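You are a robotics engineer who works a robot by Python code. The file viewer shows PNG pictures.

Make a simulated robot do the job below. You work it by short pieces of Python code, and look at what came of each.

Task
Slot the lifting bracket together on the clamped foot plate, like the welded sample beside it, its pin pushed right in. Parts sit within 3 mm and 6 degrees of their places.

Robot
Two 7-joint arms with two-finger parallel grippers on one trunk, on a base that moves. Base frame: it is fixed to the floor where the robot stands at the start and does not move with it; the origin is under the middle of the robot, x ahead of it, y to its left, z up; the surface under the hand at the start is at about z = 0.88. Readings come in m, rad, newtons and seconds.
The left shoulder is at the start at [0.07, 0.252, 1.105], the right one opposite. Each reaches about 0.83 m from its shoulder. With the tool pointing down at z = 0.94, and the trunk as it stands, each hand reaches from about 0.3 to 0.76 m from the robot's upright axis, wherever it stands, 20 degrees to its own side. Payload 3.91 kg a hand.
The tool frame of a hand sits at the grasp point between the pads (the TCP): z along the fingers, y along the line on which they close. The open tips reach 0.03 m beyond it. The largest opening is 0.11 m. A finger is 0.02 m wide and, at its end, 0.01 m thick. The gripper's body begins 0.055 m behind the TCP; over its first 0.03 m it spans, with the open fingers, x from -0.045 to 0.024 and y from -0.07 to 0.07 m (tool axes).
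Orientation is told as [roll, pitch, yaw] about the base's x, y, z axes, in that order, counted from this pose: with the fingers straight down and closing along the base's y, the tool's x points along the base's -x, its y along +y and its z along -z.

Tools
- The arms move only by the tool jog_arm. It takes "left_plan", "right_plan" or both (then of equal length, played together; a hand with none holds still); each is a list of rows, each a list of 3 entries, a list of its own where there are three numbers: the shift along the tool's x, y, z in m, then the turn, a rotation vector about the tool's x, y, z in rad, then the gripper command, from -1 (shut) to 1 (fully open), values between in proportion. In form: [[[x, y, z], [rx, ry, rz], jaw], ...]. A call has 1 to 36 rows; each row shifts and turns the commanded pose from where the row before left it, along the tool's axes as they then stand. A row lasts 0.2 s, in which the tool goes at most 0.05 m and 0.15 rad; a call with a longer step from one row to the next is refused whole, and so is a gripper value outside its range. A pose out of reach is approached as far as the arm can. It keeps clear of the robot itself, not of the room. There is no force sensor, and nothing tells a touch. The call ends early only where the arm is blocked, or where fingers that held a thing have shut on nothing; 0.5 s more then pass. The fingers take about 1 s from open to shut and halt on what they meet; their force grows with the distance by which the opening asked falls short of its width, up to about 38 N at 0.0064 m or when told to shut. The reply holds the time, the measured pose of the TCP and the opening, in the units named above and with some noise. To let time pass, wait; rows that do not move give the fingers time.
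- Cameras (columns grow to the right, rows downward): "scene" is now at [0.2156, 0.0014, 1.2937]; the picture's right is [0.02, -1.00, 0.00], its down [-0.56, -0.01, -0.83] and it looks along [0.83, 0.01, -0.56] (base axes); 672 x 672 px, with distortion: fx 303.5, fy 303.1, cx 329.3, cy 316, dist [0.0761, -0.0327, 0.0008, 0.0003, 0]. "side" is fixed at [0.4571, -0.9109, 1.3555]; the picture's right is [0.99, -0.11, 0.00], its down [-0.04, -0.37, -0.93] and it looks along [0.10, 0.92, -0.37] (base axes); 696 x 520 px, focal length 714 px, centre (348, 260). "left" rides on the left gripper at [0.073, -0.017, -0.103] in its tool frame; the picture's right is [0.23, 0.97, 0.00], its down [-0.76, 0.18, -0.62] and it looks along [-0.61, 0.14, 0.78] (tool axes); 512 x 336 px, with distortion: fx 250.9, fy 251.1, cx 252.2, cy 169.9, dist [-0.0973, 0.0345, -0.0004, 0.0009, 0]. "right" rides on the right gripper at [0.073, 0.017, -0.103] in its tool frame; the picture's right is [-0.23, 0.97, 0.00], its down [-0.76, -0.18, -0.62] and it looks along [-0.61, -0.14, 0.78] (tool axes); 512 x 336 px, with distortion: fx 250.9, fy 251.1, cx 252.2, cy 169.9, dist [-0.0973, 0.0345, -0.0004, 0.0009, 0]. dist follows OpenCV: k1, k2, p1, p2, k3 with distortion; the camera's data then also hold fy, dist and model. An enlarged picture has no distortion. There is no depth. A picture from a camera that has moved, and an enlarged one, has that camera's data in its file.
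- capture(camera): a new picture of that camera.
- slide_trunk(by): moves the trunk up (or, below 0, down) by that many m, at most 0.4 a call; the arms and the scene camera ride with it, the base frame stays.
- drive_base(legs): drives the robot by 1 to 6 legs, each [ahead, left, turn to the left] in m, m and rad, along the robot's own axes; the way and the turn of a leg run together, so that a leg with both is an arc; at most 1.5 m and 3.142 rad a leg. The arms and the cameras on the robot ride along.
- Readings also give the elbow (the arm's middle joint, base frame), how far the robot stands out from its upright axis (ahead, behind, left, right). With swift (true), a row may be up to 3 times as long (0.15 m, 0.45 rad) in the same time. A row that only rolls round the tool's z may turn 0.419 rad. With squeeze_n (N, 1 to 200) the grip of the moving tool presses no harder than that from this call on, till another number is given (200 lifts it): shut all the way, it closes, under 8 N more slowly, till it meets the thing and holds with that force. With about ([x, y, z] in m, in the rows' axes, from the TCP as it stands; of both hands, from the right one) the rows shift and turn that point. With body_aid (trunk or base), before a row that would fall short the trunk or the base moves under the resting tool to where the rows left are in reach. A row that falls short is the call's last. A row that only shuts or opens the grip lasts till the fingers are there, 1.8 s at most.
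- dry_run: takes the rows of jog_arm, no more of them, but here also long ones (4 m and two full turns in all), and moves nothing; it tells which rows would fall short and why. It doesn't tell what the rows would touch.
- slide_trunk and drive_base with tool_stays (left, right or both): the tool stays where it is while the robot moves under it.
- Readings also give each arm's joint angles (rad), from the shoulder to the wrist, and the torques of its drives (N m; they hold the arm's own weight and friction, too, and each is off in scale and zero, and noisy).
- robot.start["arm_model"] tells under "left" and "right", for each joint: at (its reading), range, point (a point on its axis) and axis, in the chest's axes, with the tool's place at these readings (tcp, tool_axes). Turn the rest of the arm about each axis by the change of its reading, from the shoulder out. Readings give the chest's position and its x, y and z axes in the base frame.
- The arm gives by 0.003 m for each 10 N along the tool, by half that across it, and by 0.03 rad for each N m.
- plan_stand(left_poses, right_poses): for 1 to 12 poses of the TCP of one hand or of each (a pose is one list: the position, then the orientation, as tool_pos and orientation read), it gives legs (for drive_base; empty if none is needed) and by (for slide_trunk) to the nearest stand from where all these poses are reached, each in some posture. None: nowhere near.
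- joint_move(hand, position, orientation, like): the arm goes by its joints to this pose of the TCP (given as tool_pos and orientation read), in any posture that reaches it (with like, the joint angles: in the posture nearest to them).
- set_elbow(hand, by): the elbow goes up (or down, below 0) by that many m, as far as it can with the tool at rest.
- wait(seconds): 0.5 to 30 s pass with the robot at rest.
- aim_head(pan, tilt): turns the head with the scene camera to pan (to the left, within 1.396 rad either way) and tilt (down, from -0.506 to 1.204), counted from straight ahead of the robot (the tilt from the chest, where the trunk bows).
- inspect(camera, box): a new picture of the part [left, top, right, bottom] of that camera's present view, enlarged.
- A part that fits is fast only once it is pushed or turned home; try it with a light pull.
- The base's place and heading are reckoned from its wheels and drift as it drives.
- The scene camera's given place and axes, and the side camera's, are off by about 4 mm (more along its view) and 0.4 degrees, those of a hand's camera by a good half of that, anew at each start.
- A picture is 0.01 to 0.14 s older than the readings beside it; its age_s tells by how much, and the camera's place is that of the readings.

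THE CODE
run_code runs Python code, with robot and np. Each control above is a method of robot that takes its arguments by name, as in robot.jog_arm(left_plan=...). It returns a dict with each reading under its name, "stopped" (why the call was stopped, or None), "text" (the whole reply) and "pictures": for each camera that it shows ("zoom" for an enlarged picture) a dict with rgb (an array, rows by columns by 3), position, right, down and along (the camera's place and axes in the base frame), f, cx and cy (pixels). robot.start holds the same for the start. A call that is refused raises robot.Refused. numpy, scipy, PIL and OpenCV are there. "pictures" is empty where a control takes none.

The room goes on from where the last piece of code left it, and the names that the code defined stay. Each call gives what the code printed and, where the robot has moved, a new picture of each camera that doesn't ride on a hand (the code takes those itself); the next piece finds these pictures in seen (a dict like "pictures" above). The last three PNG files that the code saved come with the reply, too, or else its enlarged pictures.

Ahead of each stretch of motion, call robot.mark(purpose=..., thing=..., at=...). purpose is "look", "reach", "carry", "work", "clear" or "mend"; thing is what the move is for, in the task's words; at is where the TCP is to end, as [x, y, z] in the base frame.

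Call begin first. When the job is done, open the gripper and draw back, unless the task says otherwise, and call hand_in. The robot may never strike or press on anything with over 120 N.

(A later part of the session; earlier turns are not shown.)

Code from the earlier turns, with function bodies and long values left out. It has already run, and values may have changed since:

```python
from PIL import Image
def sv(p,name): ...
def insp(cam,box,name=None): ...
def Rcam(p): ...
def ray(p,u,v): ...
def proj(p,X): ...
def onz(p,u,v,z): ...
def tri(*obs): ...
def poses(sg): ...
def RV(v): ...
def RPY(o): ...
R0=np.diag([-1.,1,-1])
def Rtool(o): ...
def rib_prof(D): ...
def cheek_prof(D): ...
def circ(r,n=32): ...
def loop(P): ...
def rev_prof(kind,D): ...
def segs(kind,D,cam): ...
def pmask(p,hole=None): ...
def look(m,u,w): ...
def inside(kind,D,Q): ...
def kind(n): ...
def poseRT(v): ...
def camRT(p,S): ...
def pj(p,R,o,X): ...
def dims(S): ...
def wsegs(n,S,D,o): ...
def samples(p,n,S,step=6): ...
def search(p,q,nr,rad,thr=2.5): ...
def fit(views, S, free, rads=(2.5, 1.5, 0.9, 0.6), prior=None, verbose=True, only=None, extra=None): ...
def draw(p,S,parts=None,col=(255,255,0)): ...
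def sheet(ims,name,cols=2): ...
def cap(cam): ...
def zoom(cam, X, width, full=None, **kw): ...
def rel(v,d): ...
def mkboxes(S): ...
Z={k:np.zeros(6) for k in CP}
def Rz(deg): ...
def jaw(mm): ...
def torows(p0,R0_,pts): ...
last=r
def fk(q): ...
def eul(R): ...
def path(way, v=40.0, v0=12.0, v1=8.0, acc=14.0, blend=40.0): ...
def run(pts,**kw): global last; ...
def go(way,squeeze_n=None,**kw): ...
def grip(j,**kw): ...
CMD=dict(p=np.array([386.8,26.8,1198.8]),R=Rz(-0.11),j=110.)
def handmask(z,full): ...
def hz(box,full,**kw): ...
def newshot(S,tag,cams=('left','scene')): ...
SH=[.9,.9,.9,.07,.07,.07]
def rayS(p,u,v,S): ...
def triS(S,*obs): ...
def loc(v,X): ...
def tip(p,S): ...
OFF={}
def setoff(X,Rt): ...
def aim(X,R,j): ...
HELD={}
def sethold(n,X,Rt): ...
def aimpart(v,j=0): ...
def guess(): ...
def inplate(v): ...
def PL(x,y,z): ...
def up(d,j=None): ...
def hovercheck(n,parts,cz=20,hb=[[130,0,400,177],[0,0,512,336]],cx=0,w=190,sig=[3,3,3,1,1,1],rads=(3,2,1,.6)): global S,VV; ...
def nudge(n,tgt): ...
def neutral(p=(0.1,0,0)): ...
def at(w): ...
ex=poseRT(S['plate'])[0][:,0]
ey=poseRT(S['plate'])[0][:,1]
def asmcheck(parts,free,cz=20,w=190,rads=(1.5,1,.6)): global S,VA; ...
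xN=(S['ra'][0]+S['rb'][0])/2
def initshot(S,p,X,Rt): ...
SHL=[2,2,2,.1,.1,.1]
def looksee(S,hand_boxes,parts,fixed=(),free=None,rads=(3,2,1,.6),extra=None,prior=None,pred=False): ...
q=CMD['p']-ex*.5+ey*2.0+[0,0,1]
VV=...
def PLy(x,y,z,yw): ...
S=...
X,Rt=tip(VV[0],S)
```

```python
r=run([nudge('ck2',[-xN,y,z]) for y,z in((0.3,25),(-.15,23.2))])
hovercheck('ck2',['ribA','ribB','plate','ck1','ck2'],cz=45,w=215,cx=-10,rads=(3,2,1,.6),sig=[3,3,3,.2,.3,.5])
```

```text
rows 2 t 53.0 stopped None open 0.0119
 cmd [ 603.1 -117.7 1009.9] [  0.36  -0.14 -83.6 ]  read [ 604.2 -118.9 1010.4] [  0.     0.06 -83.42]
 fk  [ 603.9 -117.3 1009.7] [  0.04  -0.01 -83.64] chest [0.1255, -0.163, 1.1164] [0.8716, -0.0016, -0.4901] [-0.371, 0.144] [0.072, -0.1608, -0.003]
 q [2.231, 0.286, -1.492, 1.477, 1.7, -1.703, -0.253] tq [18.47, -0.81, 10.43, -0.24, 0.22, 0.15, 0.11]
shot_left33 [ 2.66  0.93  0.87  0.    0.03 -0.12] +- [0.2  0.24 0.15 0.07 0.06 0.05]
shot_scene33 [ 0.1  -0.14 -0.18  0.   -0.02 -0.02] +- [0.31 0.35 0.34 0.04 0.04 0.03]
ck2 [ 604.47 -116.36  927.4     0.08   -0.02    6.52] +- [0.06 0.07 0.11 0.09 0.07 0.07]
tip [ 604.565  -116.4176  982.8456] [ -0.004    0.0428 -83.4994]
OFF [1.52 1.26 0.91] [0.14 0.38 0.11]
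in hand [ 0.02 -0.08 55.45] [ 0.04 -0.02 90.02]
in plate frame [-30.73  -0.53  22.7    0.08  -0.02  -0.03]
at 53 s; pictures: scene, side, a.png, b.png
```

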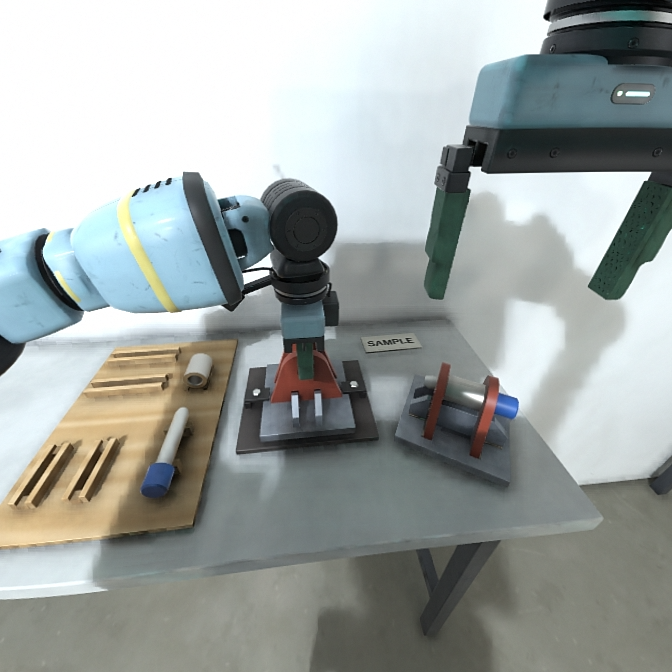

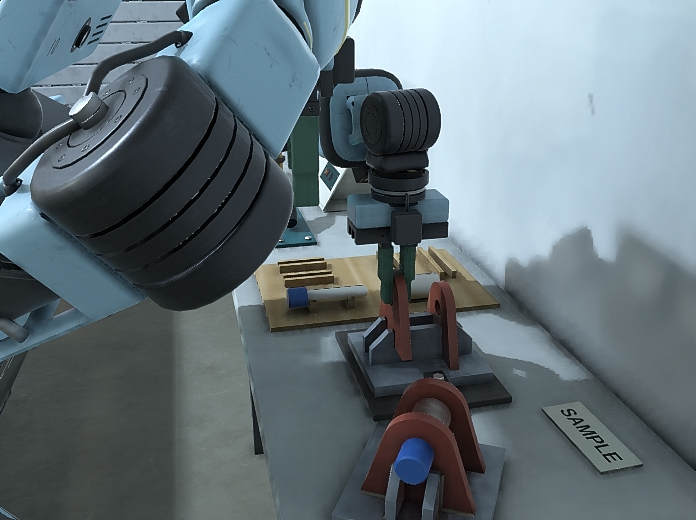

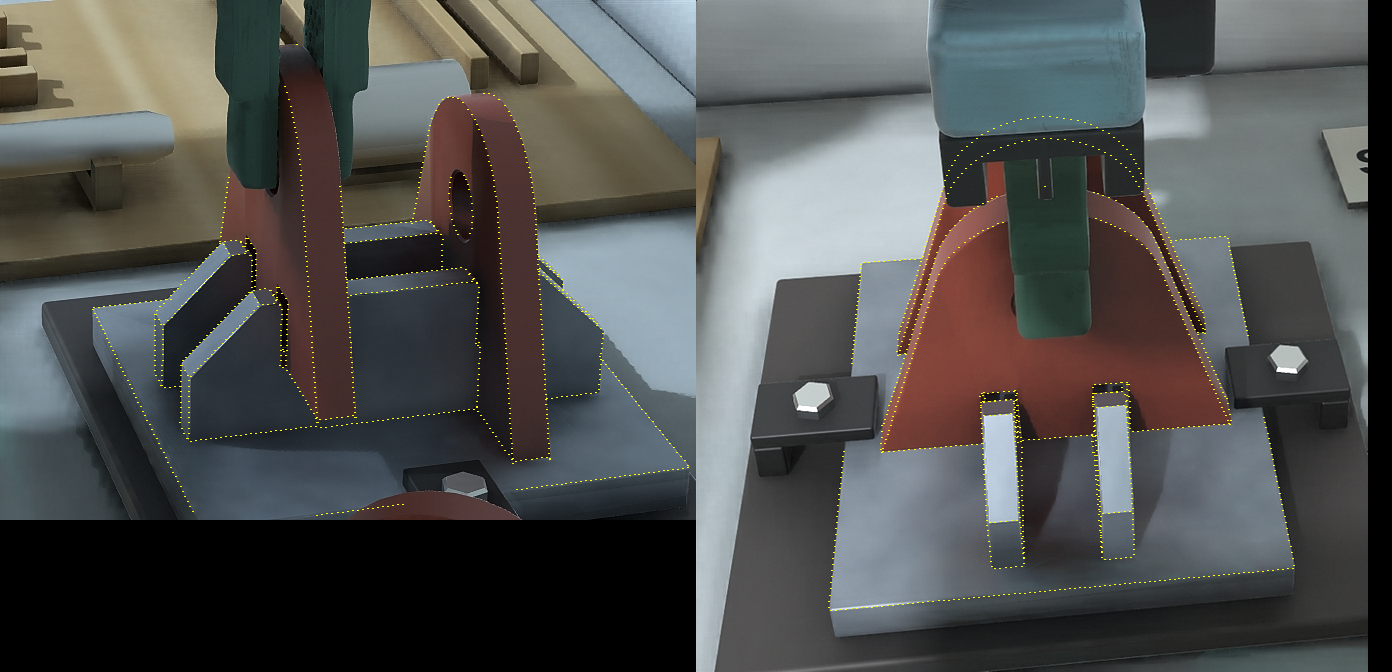

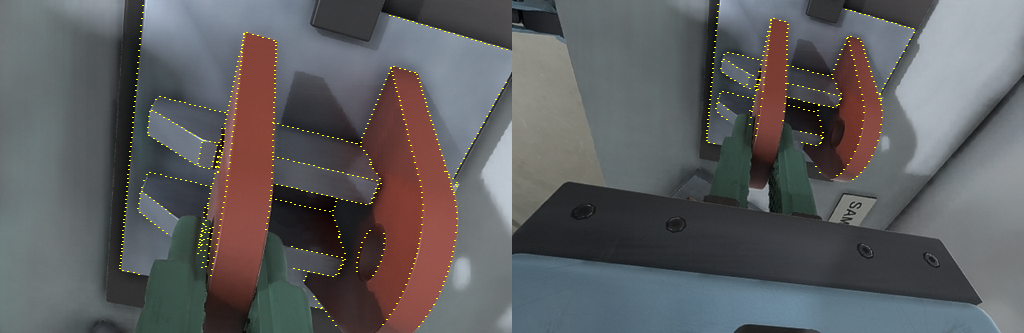

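```python
PARTS=['ribA','ribB','plate','ck1','ck2']
r=run([nudge('ck2',[-31.1,-.35,z]) for z in(21,18.8,16)])
hovercheck('ck2',PARTS,cz=45,w=215,cx=-10,rads=(4,3,2,1,.6),sig=[3,3,3,.3,.3,.5])
if inplate(S['ck2'])[2]<17.7 and abs(HELD['t'][2]-55.45)<.8:
    r=run([nudge('ck2',[-31.2,-.35,z]) for z in(12,7,3,.8,-.8)])
    hovercheck('ck2',PARTS,cz=45,w=215,cx=-10,rads=(3,2,1,.6),sig=[3,3,3,.3,.3,.5])
```

```text
rows 3 t 54.1 stopped None open 0.0119
 cmd [ 602.7 -117.6 1003.2] [  0.36  -0.14 -83.6 ]  read [ 603.9 -118.5 1004.6] [  0.23  -0.06 -83.54]
 fk  [ 603. -117. 1003.] [  0.07  -0.08 -83.53] chest [0.1255, -0.1631, 1.1164] [0.8716, -0.0016, -0.4902] [-0.371, 0.144] [0.072, -0.1608, -0.003]
 q [2.22, 0.291, -1.496, 1.489, 1.691, -1.693, -0.246] tq [17.39, -0.42, 10.51, 0.08, 0.29, 0.0, 0.16]
shot_left34 [ 1.87  0.73  0.73  0.    0.07 -0.11] +- [0.2  0.23 0.15 0.07 0.06 0.05]
shot_scene34 [ 0.11  0.22 -0.19 -0.   -0.02 -0.05] +- [0.31 0.36 0.35 0.04 0.04 0.03]
ck2 [ 603.81 -116.49  921.18    0.07   -0.15    6.51] +- [0.07 0.07 0.12 0.1  0.07 0.07]
tip [ 603.7018 -116.47    976.5877] [  0.1244  -0.0705 -83.5758]
OFF [0.97 1.12 1.35] [0.04 0.24 0.03]
in hand [ 0.04 -0.02 55.4 ] [ 0.14 -0.03 90.09]
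in plate frame [-31.4   -0.58  16.49   0.07  -0.15  -0.04]
rows 5 t 55.2 stopped None open 0.0119
 cmd [ 602.8 -117.3  985.9] [  0.36  -0.14 -83.6 ]  read [ 603.8 -117.9  988.7] [  0.    -0.06 -83.54]
 fk  [ 603.3 -117.   986.7] [ -0.08  -0.15 -83.55] chest [0.1254, -0.1631, 1.1164] [0.8717, -0.0016, -0.49] [-0.371, 0.144] [0.072, -0.1608, -0.003]
 q [2.192, 0.295, -1.506, 1.499, 1.669, -1.672, -0.244] tq [16.09, -0.74, 9.44, -0.12, 0.13, 0.09, 0.09]
shot_left35 [ 2.05  0.52  0.69 -0.02  0.03 -0.12] +- [0.21 0.21 0.14 0.07 0.06 0.05]
shot_scene35 [ 0.21  0.15 -0.18 -0.01 -0.   -0.04] +- [0.3  0.37 0.35 0.05 0.04 0.03]
ck2 [ 603.86 -116.48  905.08    0.03   -0.07    6.53] +- [0.07 0.08 0.12 0.1  0.07 0.07]
tip [ 603.8392 -116.482   960.5826] [ -0.0257  -0.0542 -83.5774]
OFF [1.01 0.86 2.63] [0.04 0.39 0.03]
in hand [ 0.05  0.04 55.5 ] [ 0.08 -0.1  90.11]
in plate frame [-31.35  -0.58   0.38   0.03  -0.07  -0.03]
at 55 s; pictures: scene, side, a.png, b.png
```

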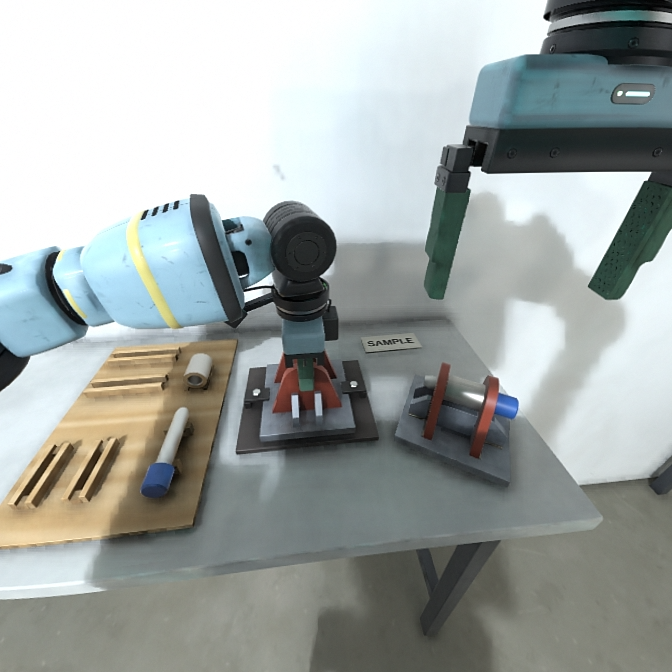

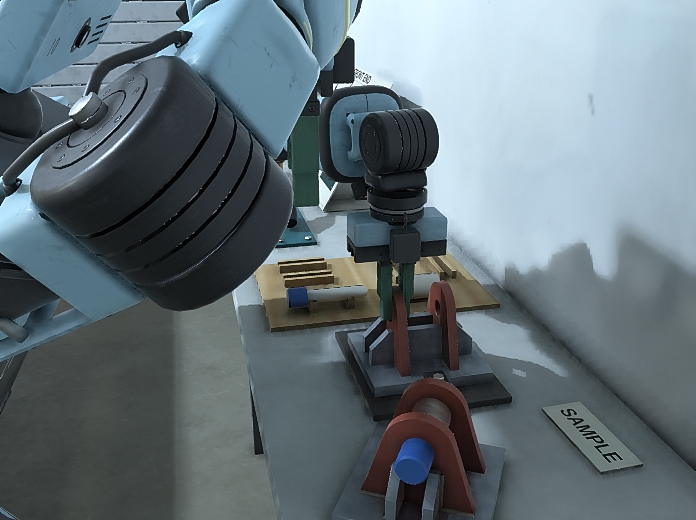

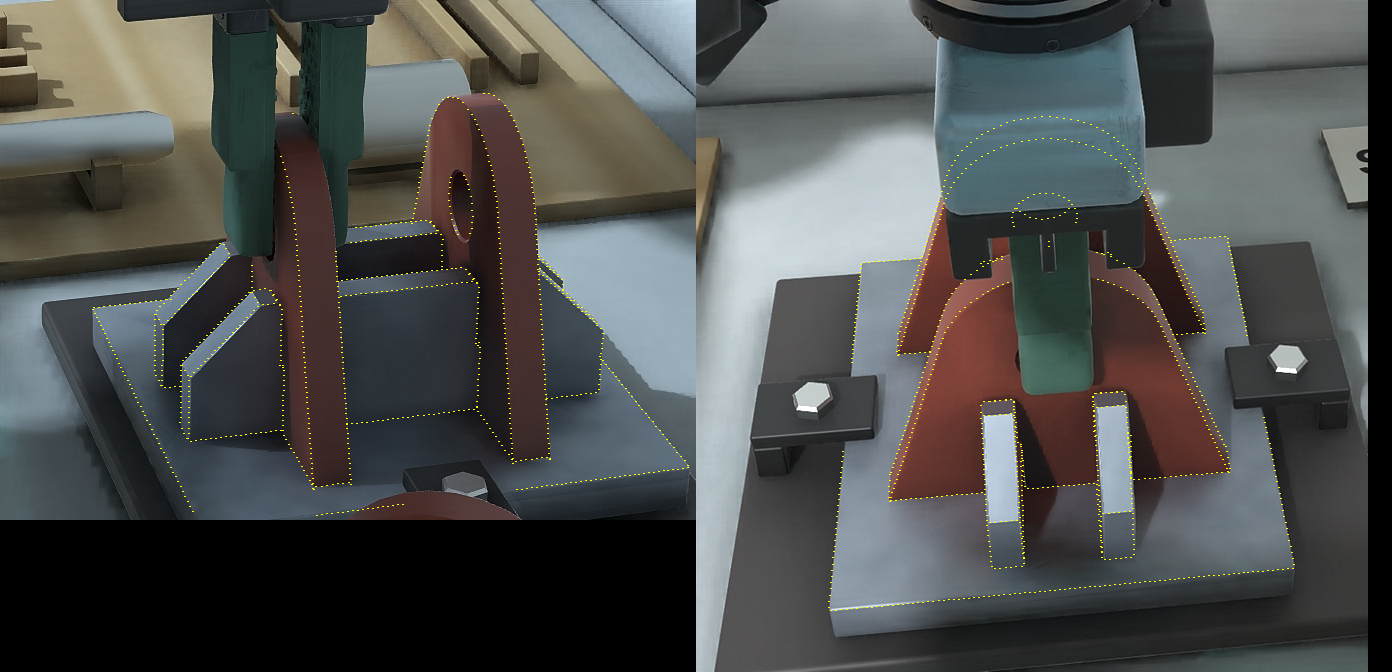

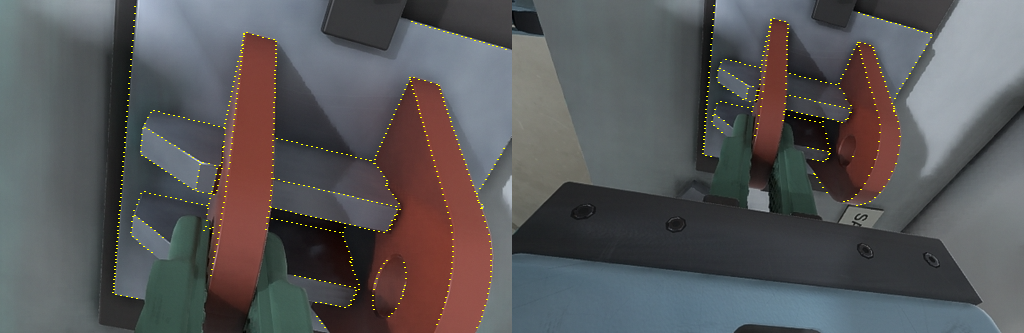

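```python
robot.mark(purpose='clear',thing='second cheek plate',at=at(up(58)))
grip(30)
OFF['p']=np.array([1.8,0,0.2]);OFF['R']=np.eye(3)
RT=Rz(6.6)
g=S['tube'][:3]+[0,0,-9.5]
robot.mark(purpose='reach',thing='spacer tube',at=at(aim(g,RT,0)))
pts=path([up(64),aim(g+[0,0,85],RT,60),aim(g,RT,54)],blend=22)
d=robot.dry_run(left_plan=torows(CMD['p'],CMD['R'],pts));print(d['text'])
if 'every row is in reach' in d['text']:
    r=run(pts)
    S,VV=looksee(S,[[100,0,420,210],[0,0,512,336]],['tube','pin']+PARTS,fixed=[('scene',S['tube'][:3],150,['tube','pin'])])
    X,Rt=tip(VV[0],S);print('tip',X,eul(Rt),loc(S['tube'],X));setoff(X,Rt)
    sheet([draw(p,S) for p in VV],'a.png')
    asmcheck(PARTS,['ribA','ribB','ck1','ck2'],cz=45,w=215);sheet([draw(p,S) for p in VA],'b.png')
```

```text
rows 1 t 55.9 stopped None open 0.0297
 cmd [ 602.8 -117.3  985.9] [  0.36  -0.14 -83.6 ]  read [ 602.8 -117.3  987.4] [  0.34  -0.17 -83.65]
 fk  [ 603.6 -116.2  985.7] [  0.19  -0.15 -83.45] chest [0.1252, -0.1631, 1.1164] [0.8718, -0.0016, -0.4899] [-0.371, 0.144] [0.072, -0.1608, -0.003]
 q [2.19, 0.298, -1.506, 1.504, 1.663, -1.67, -0.241] tq [16.0, -0.99, 8.82, -0.2, 0.28, -0.15, 0.17]
every row is in reach
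rows 18 t 60.1 stopped None open 0.0529
 cmd [681.1  83.3 926.3] [0.  0.  6.6]  read [681.5  82.  926.3] [-0.06 -0.06  6.42]
 fk  [682.1  83.5 923. ] [-0.15  0.26  6.5 ] chest [0.1267, -0.1629, 1.1165] [0.8728, -0.0016, -0.4882] [-0.371, 0.144] [0.072, -0.1609, -0.003]
 q [2.126, 0.628, -1.616, 1.34, 1.613, -1.56, 0.826] tq [16.42, -1.73, 8.47, 0.28, 0.18, -0.12, 0.17]
shot_left36 [ 0.74  0.99  0.65 -0.03 -0.    0.  ] +- [0.2  0.24 0.19 0.08 0.09 0.08]
shot_scene36 [ 0.3  -0.16 -0.17 -0.01 -0.01  0.01] +- [0.54 0.54 0.61 0.06 0.05 0.05]
tip [681.6142  82.7955 899.6176] [-0.2111  0.0002  6.5449] [-1.3776 -0.3666 -8.3935]
OFF [ 0.47 -0.42  1.31] [-0.21 -0.02 -0.06]
ribA [ 0.11 16.72  0.35 -0.17 -0.02  0.05]
ribB [ -0.24 -17.14   0.43   0.16  -0.03   0.05]
ck1 [31.23 -0.45  0.45  0.04 -0.12 -0.51]
ck2 [-31.3   -0.64   0.43   0.03  -0.07  -0.02]
at 60 s; pictures: scene, side, a.png, b.png
```

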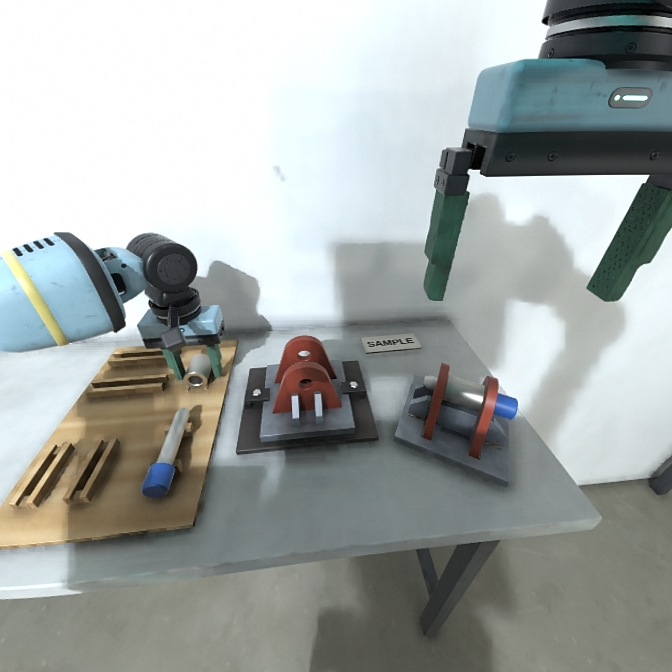

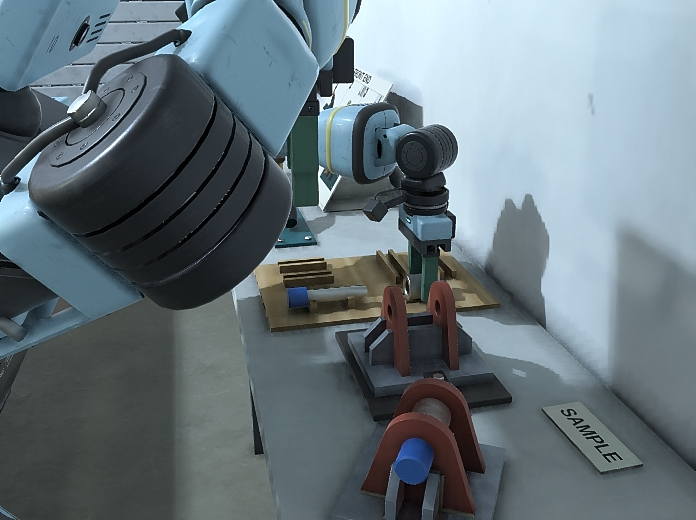

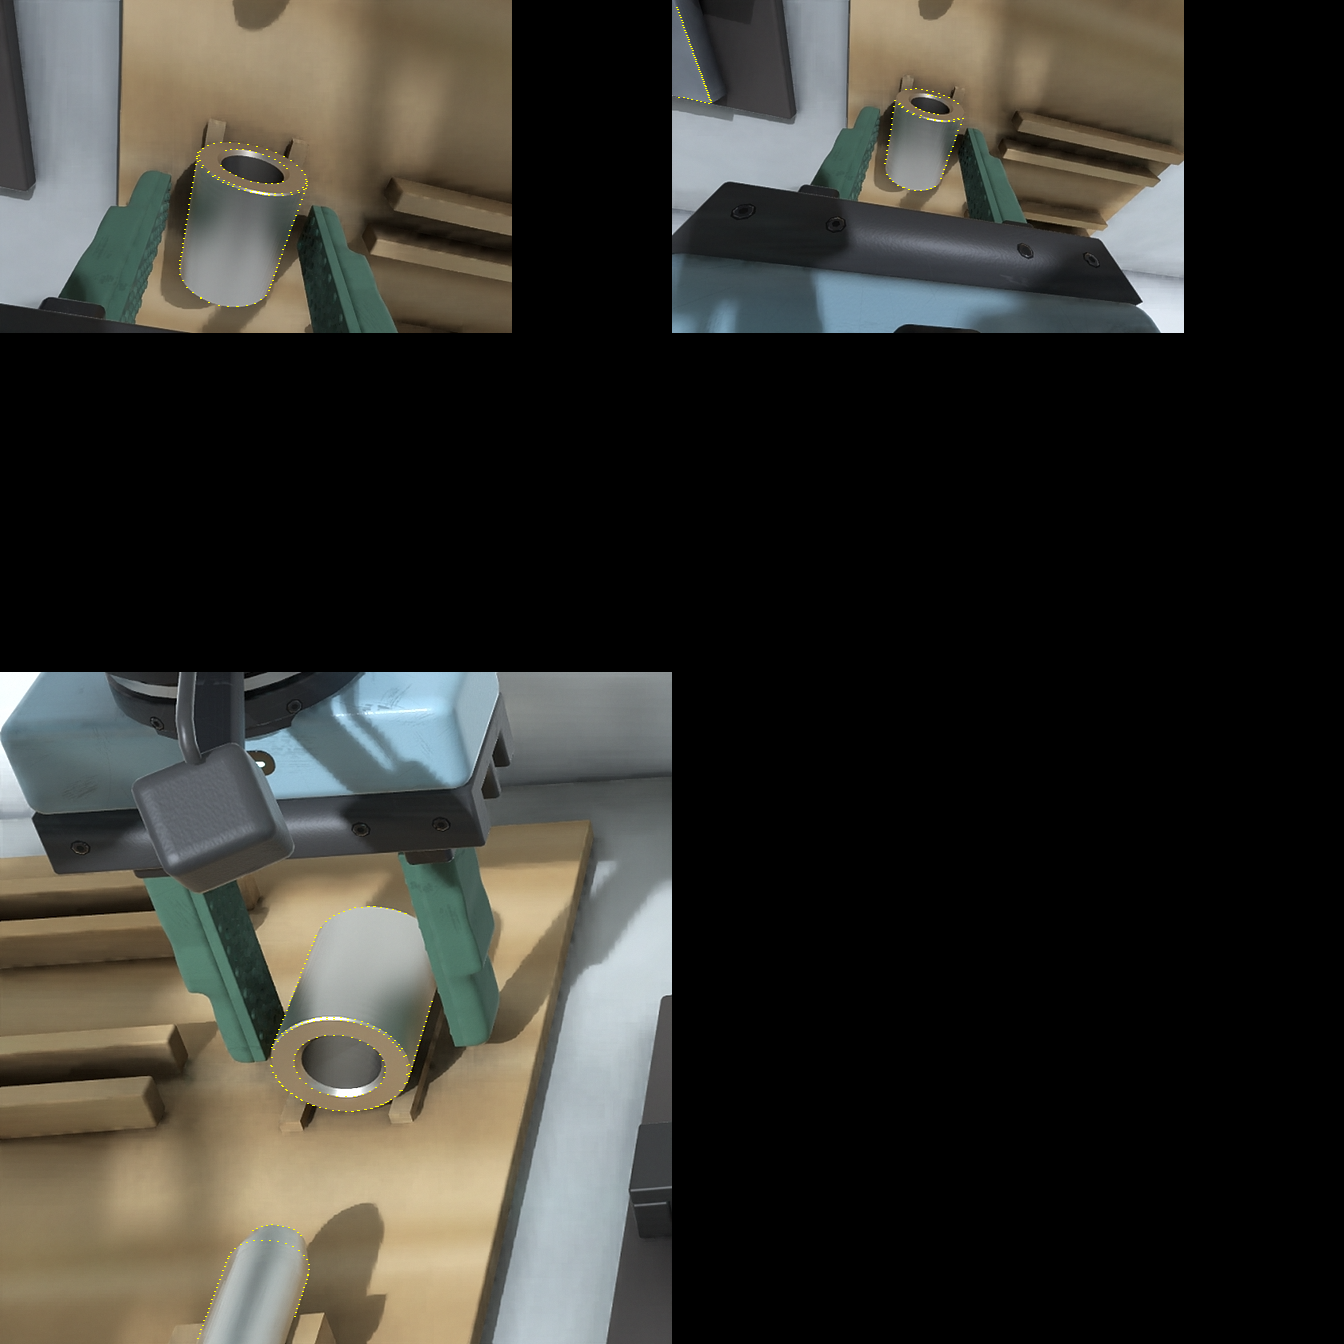

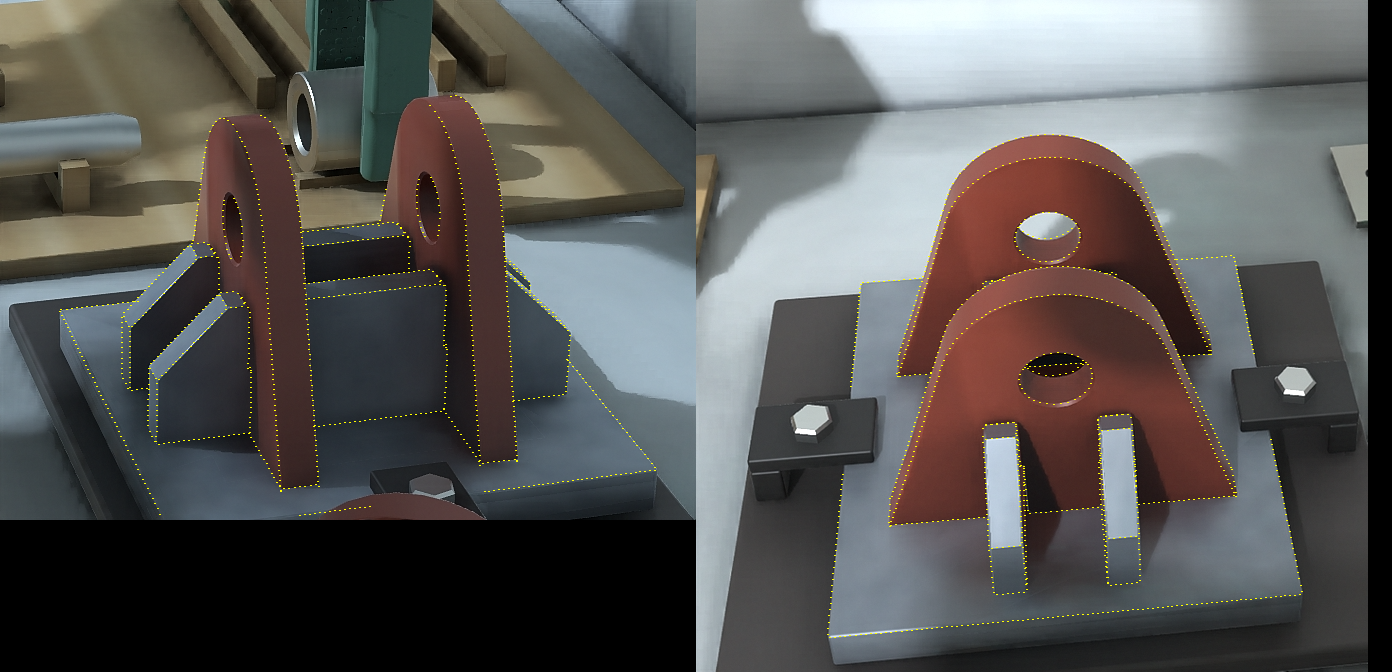

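```python
q=CMD['p']+ex*1.2+ey*.3+[0,0,-1.5]
run([(q,CMD['R'],44),(q,CMD['R'],0),(q,CMD['R'],0)])
S,VV=looksee(S,[[150,40,390,198],[0,0,512,336]],['tube','pin']+PARTS,fixed=[('scene',S['tube'][:3]-[20,0,0],170,['tube','pin']),('side',S['tube'][:3],100,None)],free={'tube':[1,1,1,0,.5,.5]})
X,Rt=tip(VV[0],S);print('tip',X,eul(Rt),loc(S['tube'],X));setoff(X,Rt);sethold('tube',X,Rt)
if 0.034<last['left_gripper_width']<0.040:
    OFF['p']=np.array([1.3,0,0.6]);OFF['R']=np.eye(3);HELD['R']=R0.copy()
    robot.mark(purpose='carry',thing='spacer tube',at=at(aimpart(PL(0,0,59))))
    pts=path([up(62),aimpart(PL(3,55,127)),aimpart(PLy(0,0,128,-.2)),aimpart(PLy(0,-.2,116,-.2))],blend=30,v=32)
    d=robot.dry_run(left_plan=torows(CMD['p'],CMD['R'],pts));print(d['text'])
    if 'every row is in reach' in d['text']:
        r=run(pts)
        if not r['stopped']: hovercheck('tube',PARTS+['tube'],cz=75,w=215,rads=(4,3,2,1,.6),sig=[3,3,3,0,1,1],hb=[[130,20,400,197],[0,0,512,336]])
```

```text
rows 3 t 61.0 stopped None open 0.0372
 cmd [682.3  83.8 924.8] [0.  0.  6.6]  read [682.6  83.6 925.1] [-0.17 -0.06  6.42]
 fk  [682.7  83.8 922.6] [-0.28  0.27  6.44] chest [0.1266, -0.1629, 1.1165] [0.8728, -0.0016, -0.488] [-0.371, 0.144] [0.072, -0.1608, -0.003]
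 q [2.124, 0.628, -1.614, 1.337, 1.613, -1.559, 0.822] tq [14.95, -1.2, 7.35, 0.9, 0.09, 0.03, 0.2]
shot_left38 [ 0.92 -0.12 -0.12 -0.02 -0.02  0.01] +- [0.21 0.3  0.2  0.09 0.09 0.08]
shot_scene38 [ 0.06 -0.25  0.   -0.01 -0.01 -0.01] +- [0.59 0.56 0.65 0.06 0.05 0.06]
tube [683.34  83.55 908.08   0.    -0.05   6.65] +- [0.07 0.16 0.14 0.   0.13 0.14]
tip [682.0325  83.4048 899.7346] [-0.165   0.0191  6.5644] [-1.3205  0.0077 -8.3428]
OFF [-0.26 -0.27  2.92] [-0.17  0.   -0.04]
in hand [-1.31 -0.03 -8.34] [ 0.16 -0.07  0.09]
every row is in reach
rows 11 t 63.6 stopped None open 0.0372
 cmd [ 632.4 -112.6 1039.8] [0.   0.   6.35]  read [ 632.6 -114.  1039.7] [-0.17 -0.06  6.42]
 fk  [ 633.3 -111.3 1037. ] [-0.17  0.08  6.48] chest [0.127, -0.1627, 1.1163] [0.8725, -0.0016, -0.4886] [-0.371, 0.144] [0.072, -0.1608, -0.003]
 q [2.299, 0.248, -1.525, 1.314, 1.751, -1.716, 1.199] tq [17.18, 0.42, 8.88, -0.39, 0.15, -0.03, 0.16]
shot_left39 [ 1.49 -0.2  -0.13 -0.04 -0.07  0.  ] +- [0.17 0.22 0.18 0.06 0.05 0.06]
shot_scene39 [ 0.47 -0.28  0.11  0.    0.03  0.01] +- [0.31 0.32 0.28 0.04 0.04 0.03]
tube [ 633.73 -112.26 1020.48    0.     -0.01    6.64] +- [0.06 0.11 0.11 0.   0.14 0.16]
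tip [ 632.4692 -112.4513 1012.1181] [-0.2675  0.0072  6.5201]
OFF [0.1  0.32 0.37] [-0.27 -0.02  0.17]
in hand [-1.28  0.01 -8.36] [ 0.27 -0.02  0.12]
in plate frame [ -1.19   0.2  115.78   0.    -0.01   0.09]
at 64 s; pictures: scene, side, a.png, b.png
```

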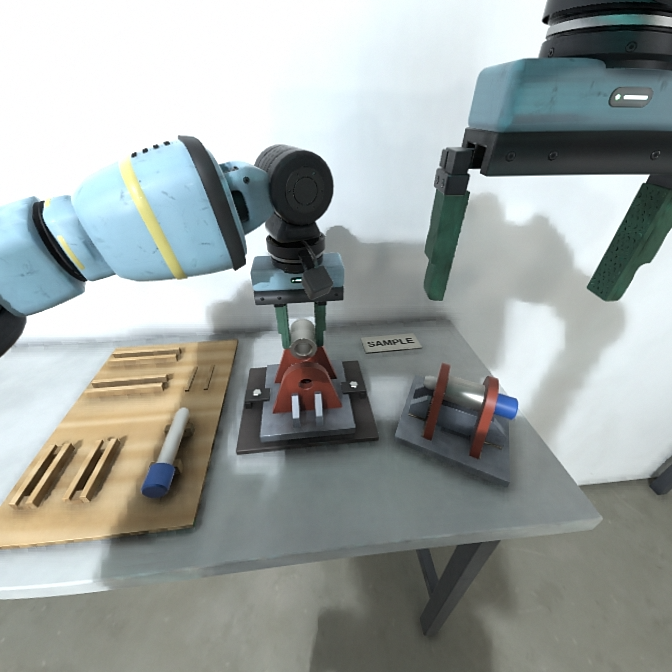

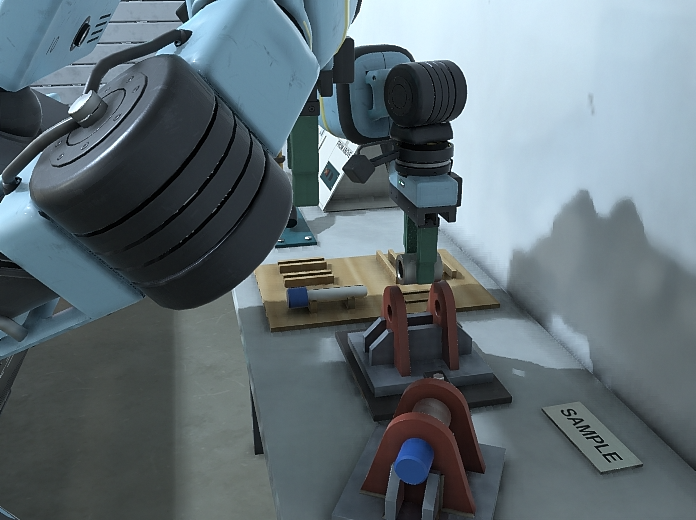

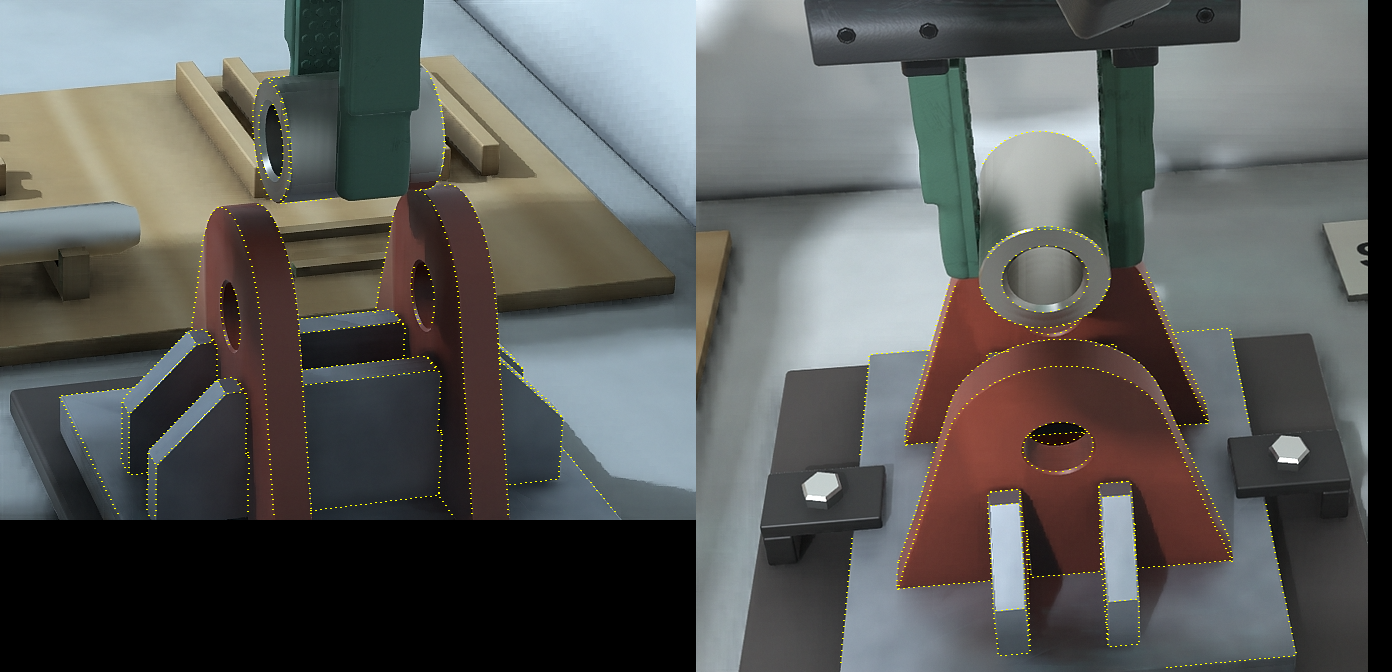

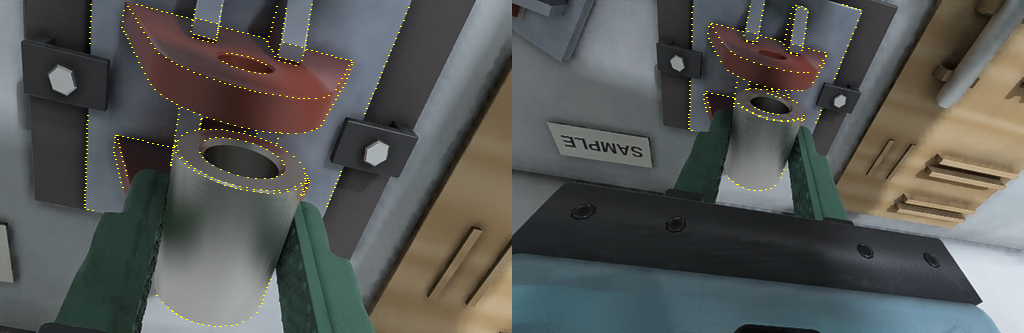

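```python
HB=[[130,20,400,197],[0,0,512,336]]
r=run([nudge('tube',[-.15,-.2,z]) for z in(114,111.5,108.5)])
hovercheck('tube',PARTS+['tube'],cz=75,w=215,rads=(3,2,1,.6),sig=[3,3,3,0,2,1],hb=HB)
```

```text
rows 3 t 64.5 stopped None open 0.0372
 cmd [ 633.4 -112.9 1032.5] [0.   0.   6.35]  read [ 635.4 -114.6 1033. ] [-0.17 -0.06  6.42]
 fk  [ 634.7 -112.8 1029.3] [-0.14  0.2   6.43] chest [0.127, -0.1628, 1.1163] [0.8725, -0.0016, -0.4886] [-0.371, 0.144] [0.072, -0.1608, -0.003]
 q [2.286, 0.244, -1.529, 1.311, 1.742, -1.707, 1.197] tq [17.15, -0.15, 8.8, -0.71, 0.13, -0.07, 0.14]
shot_left40 [ 0.43  1.47  0.22 -0.02  0.01 -0.06] +- [0.17 0.22 0.17 0.06 0.05 0.06]
shot_scene40 [ 0.46 -0.09  0.12 -0.01  0.03  0.01] +- [0.31 0.32 0.29 0.04 0.04 0.03]
tube [ 635.5  -113.17 1014.      0.     -0.      6.66] +- [0.06 0.11 0.11 0.   0.15 0.17]
tip [ 634.2143 -113.3667 1005.6838] [-0.2347 -0.0012  6.5519]
OFF [ 0.77 -0.33  1.21] [-0.23 -0.03  0.2 ]
in hand [-1.3   0.02 -8.31] [ 0.23 -0.    0.11]
in plate frame [  0.46  -0.9  109.3    0.    -0.     0.11]
at 65 s; pictures: scene, side, a.png, b.png
```

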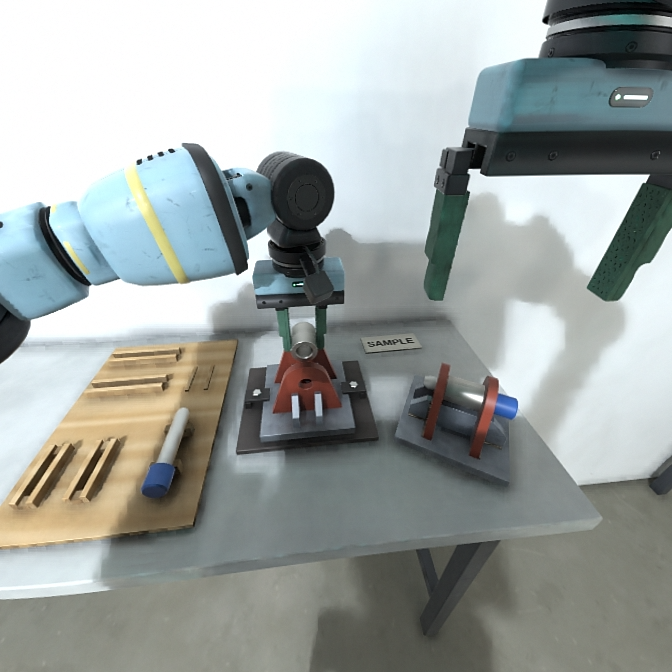

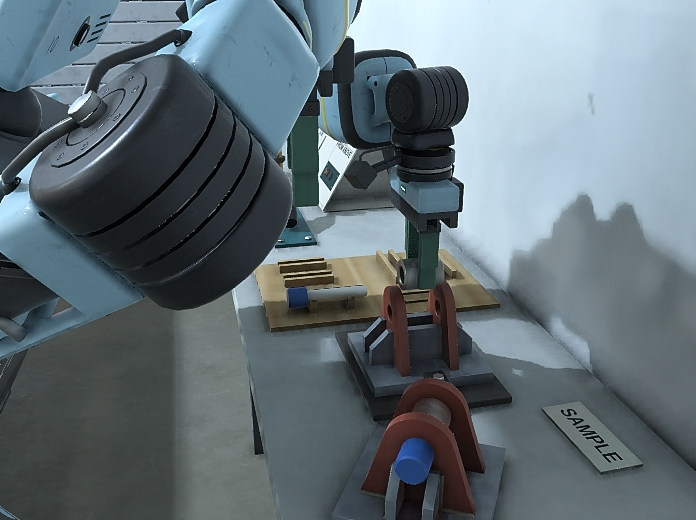

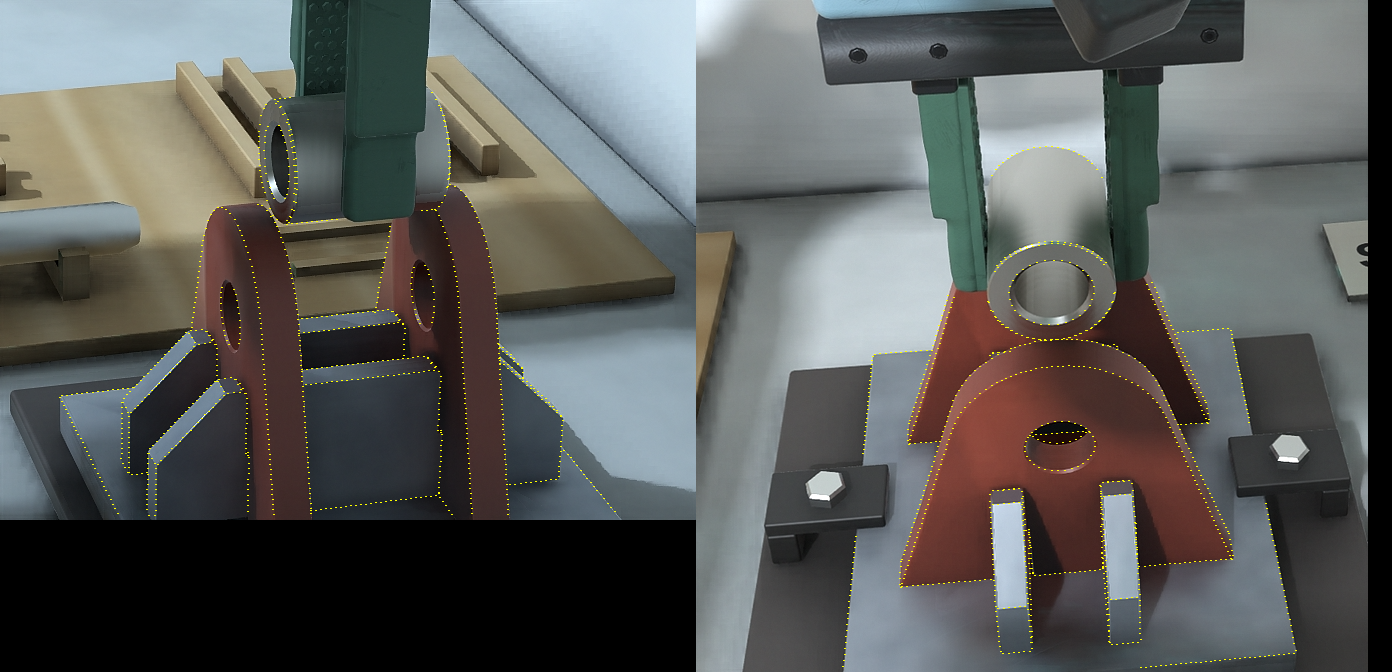

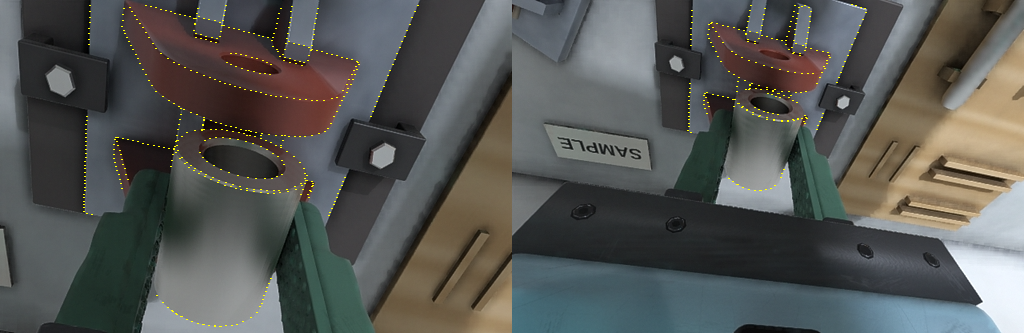

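```python
r=run([nudge('tube',[0.05,-.35,z]) for z in(105,98,89,79,70,64,61)])
hovercheck('tube',PARTS+['tube'],cz=55,w=215,rads=(3,2,1,.6),sig=[3,3,3,0,2,1],hb=HB)
e=inplate(S['tube'])
if e[2]<63 and abs(e[4])<1.5:
    r=run([nudge('tube',[0,-.3,58.3])])
    hovercheck('tube',PARTS+['tube'],cz=55,w=215,rads=(2.5,1.5,1,.6),sig=[3,3,3,0,2,1],hb=HB)
```

```text
rows 7 t 66.4 stopped None open 0.0372
 cmd [ 633.  -112.4  984.2] [0.   0.   6.35]  read [ 633.6 -112.9  985.1] [-0.17 -0.06  6.42]
 fk  [ 633.6 -111.5  980.4] [-0.21  0.12  6.42] chest [0.1253, -0.1622, 1.1183] [0.8731, -0.0016, -0.4875] [-0.371, 0.144] [0.072, -0.1608, -0.003]
 q [2.22, 0.267, -1.576, 1.368, 1.696, -1.625, 1.218] tq [17.15, -0.53, 9.05, -0.61, 0.13, -0.02, 0.16]
shot_left41 [ 1.47  1.22  1.18 -0.06  0.06 -0.08] +- [0.14 0.18 0.13 0.06 0.05 0.05]
shot_scene41 [ 0.13 -0.29  0.12  0.    0.    0.  ] +- [0.3  0.33 0.31 0.04 0.04 0.03]
tube [ 633.74 -111.89  966.      0.     -0.23    6.5 ] +- [0.17 0.24 0.21 0.   0.57 0.61]
tip [ 632.6454 -112.0955  957.4932] [-0.1828  0.0516  6.4834]
OFF [-0.3   0.42  1.32] [-0.19  0.03  0.13]
in hand [-1.1   0.05 -8.5 ] [ 0.18 -0.28  0.02]
in plate frame [-1.14  0.57 61.3   0.   -0.23 -0.05]
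rows 1 t 66.8 stopped None open 0.0372
 cmd [ 634.2 -113.2  981.2] [0.   0.   6.35]  read [ 632.9 -113.6  981.6] [-0.17 -0.06  6.42]
 fk  [ 633.2 -112.6  978.3] [-0.15  0.22  6.44] chest [0.1254, -0.1623, 1.1183] [0.8731, -0.0016, -0.4875] [-0.371, 0.144] [0.072, -0.1608, -0.003]
 q [2.217, 0.264, -1.578, 1.367, 1.695, -1.623, 1.22] tq [17.78, -0.77, 9.03, -0.63, 0.2, -0.07, 0.11]
shot_left42 [ 1.31  0.57 -0.12 -0.03  0.03 -0.02] +- [0.14 0.18 0.13 0.06 0.05 0.05]
shot_scene42 [ 0.17 -0.28  0.18 -0.    0.01  0.  ] +- [0.3  0.34 0.31 0.04 0.04 0.03]
tube [ 634.03 -113.02  963.89    0.     -0.08    6.45] +- [0.22 0.3  0.26 0.   0.64 0.76]
tip [ 632.8828 -113.2622  955.3704] [-0.2222  0.0601  6.4701]
OFF [-1.29  0.01  2.2 ] [-0.23  0.03  0.12]
in hand [-1.16  0.08 -8.52] [ 0.22 -0.14 -0.02]
in plate frame [-0.98 -0.59 59.19  0.   -0.08 -0.1 ]
at 67 s; pictures: scene, side, a.png, b.png
```

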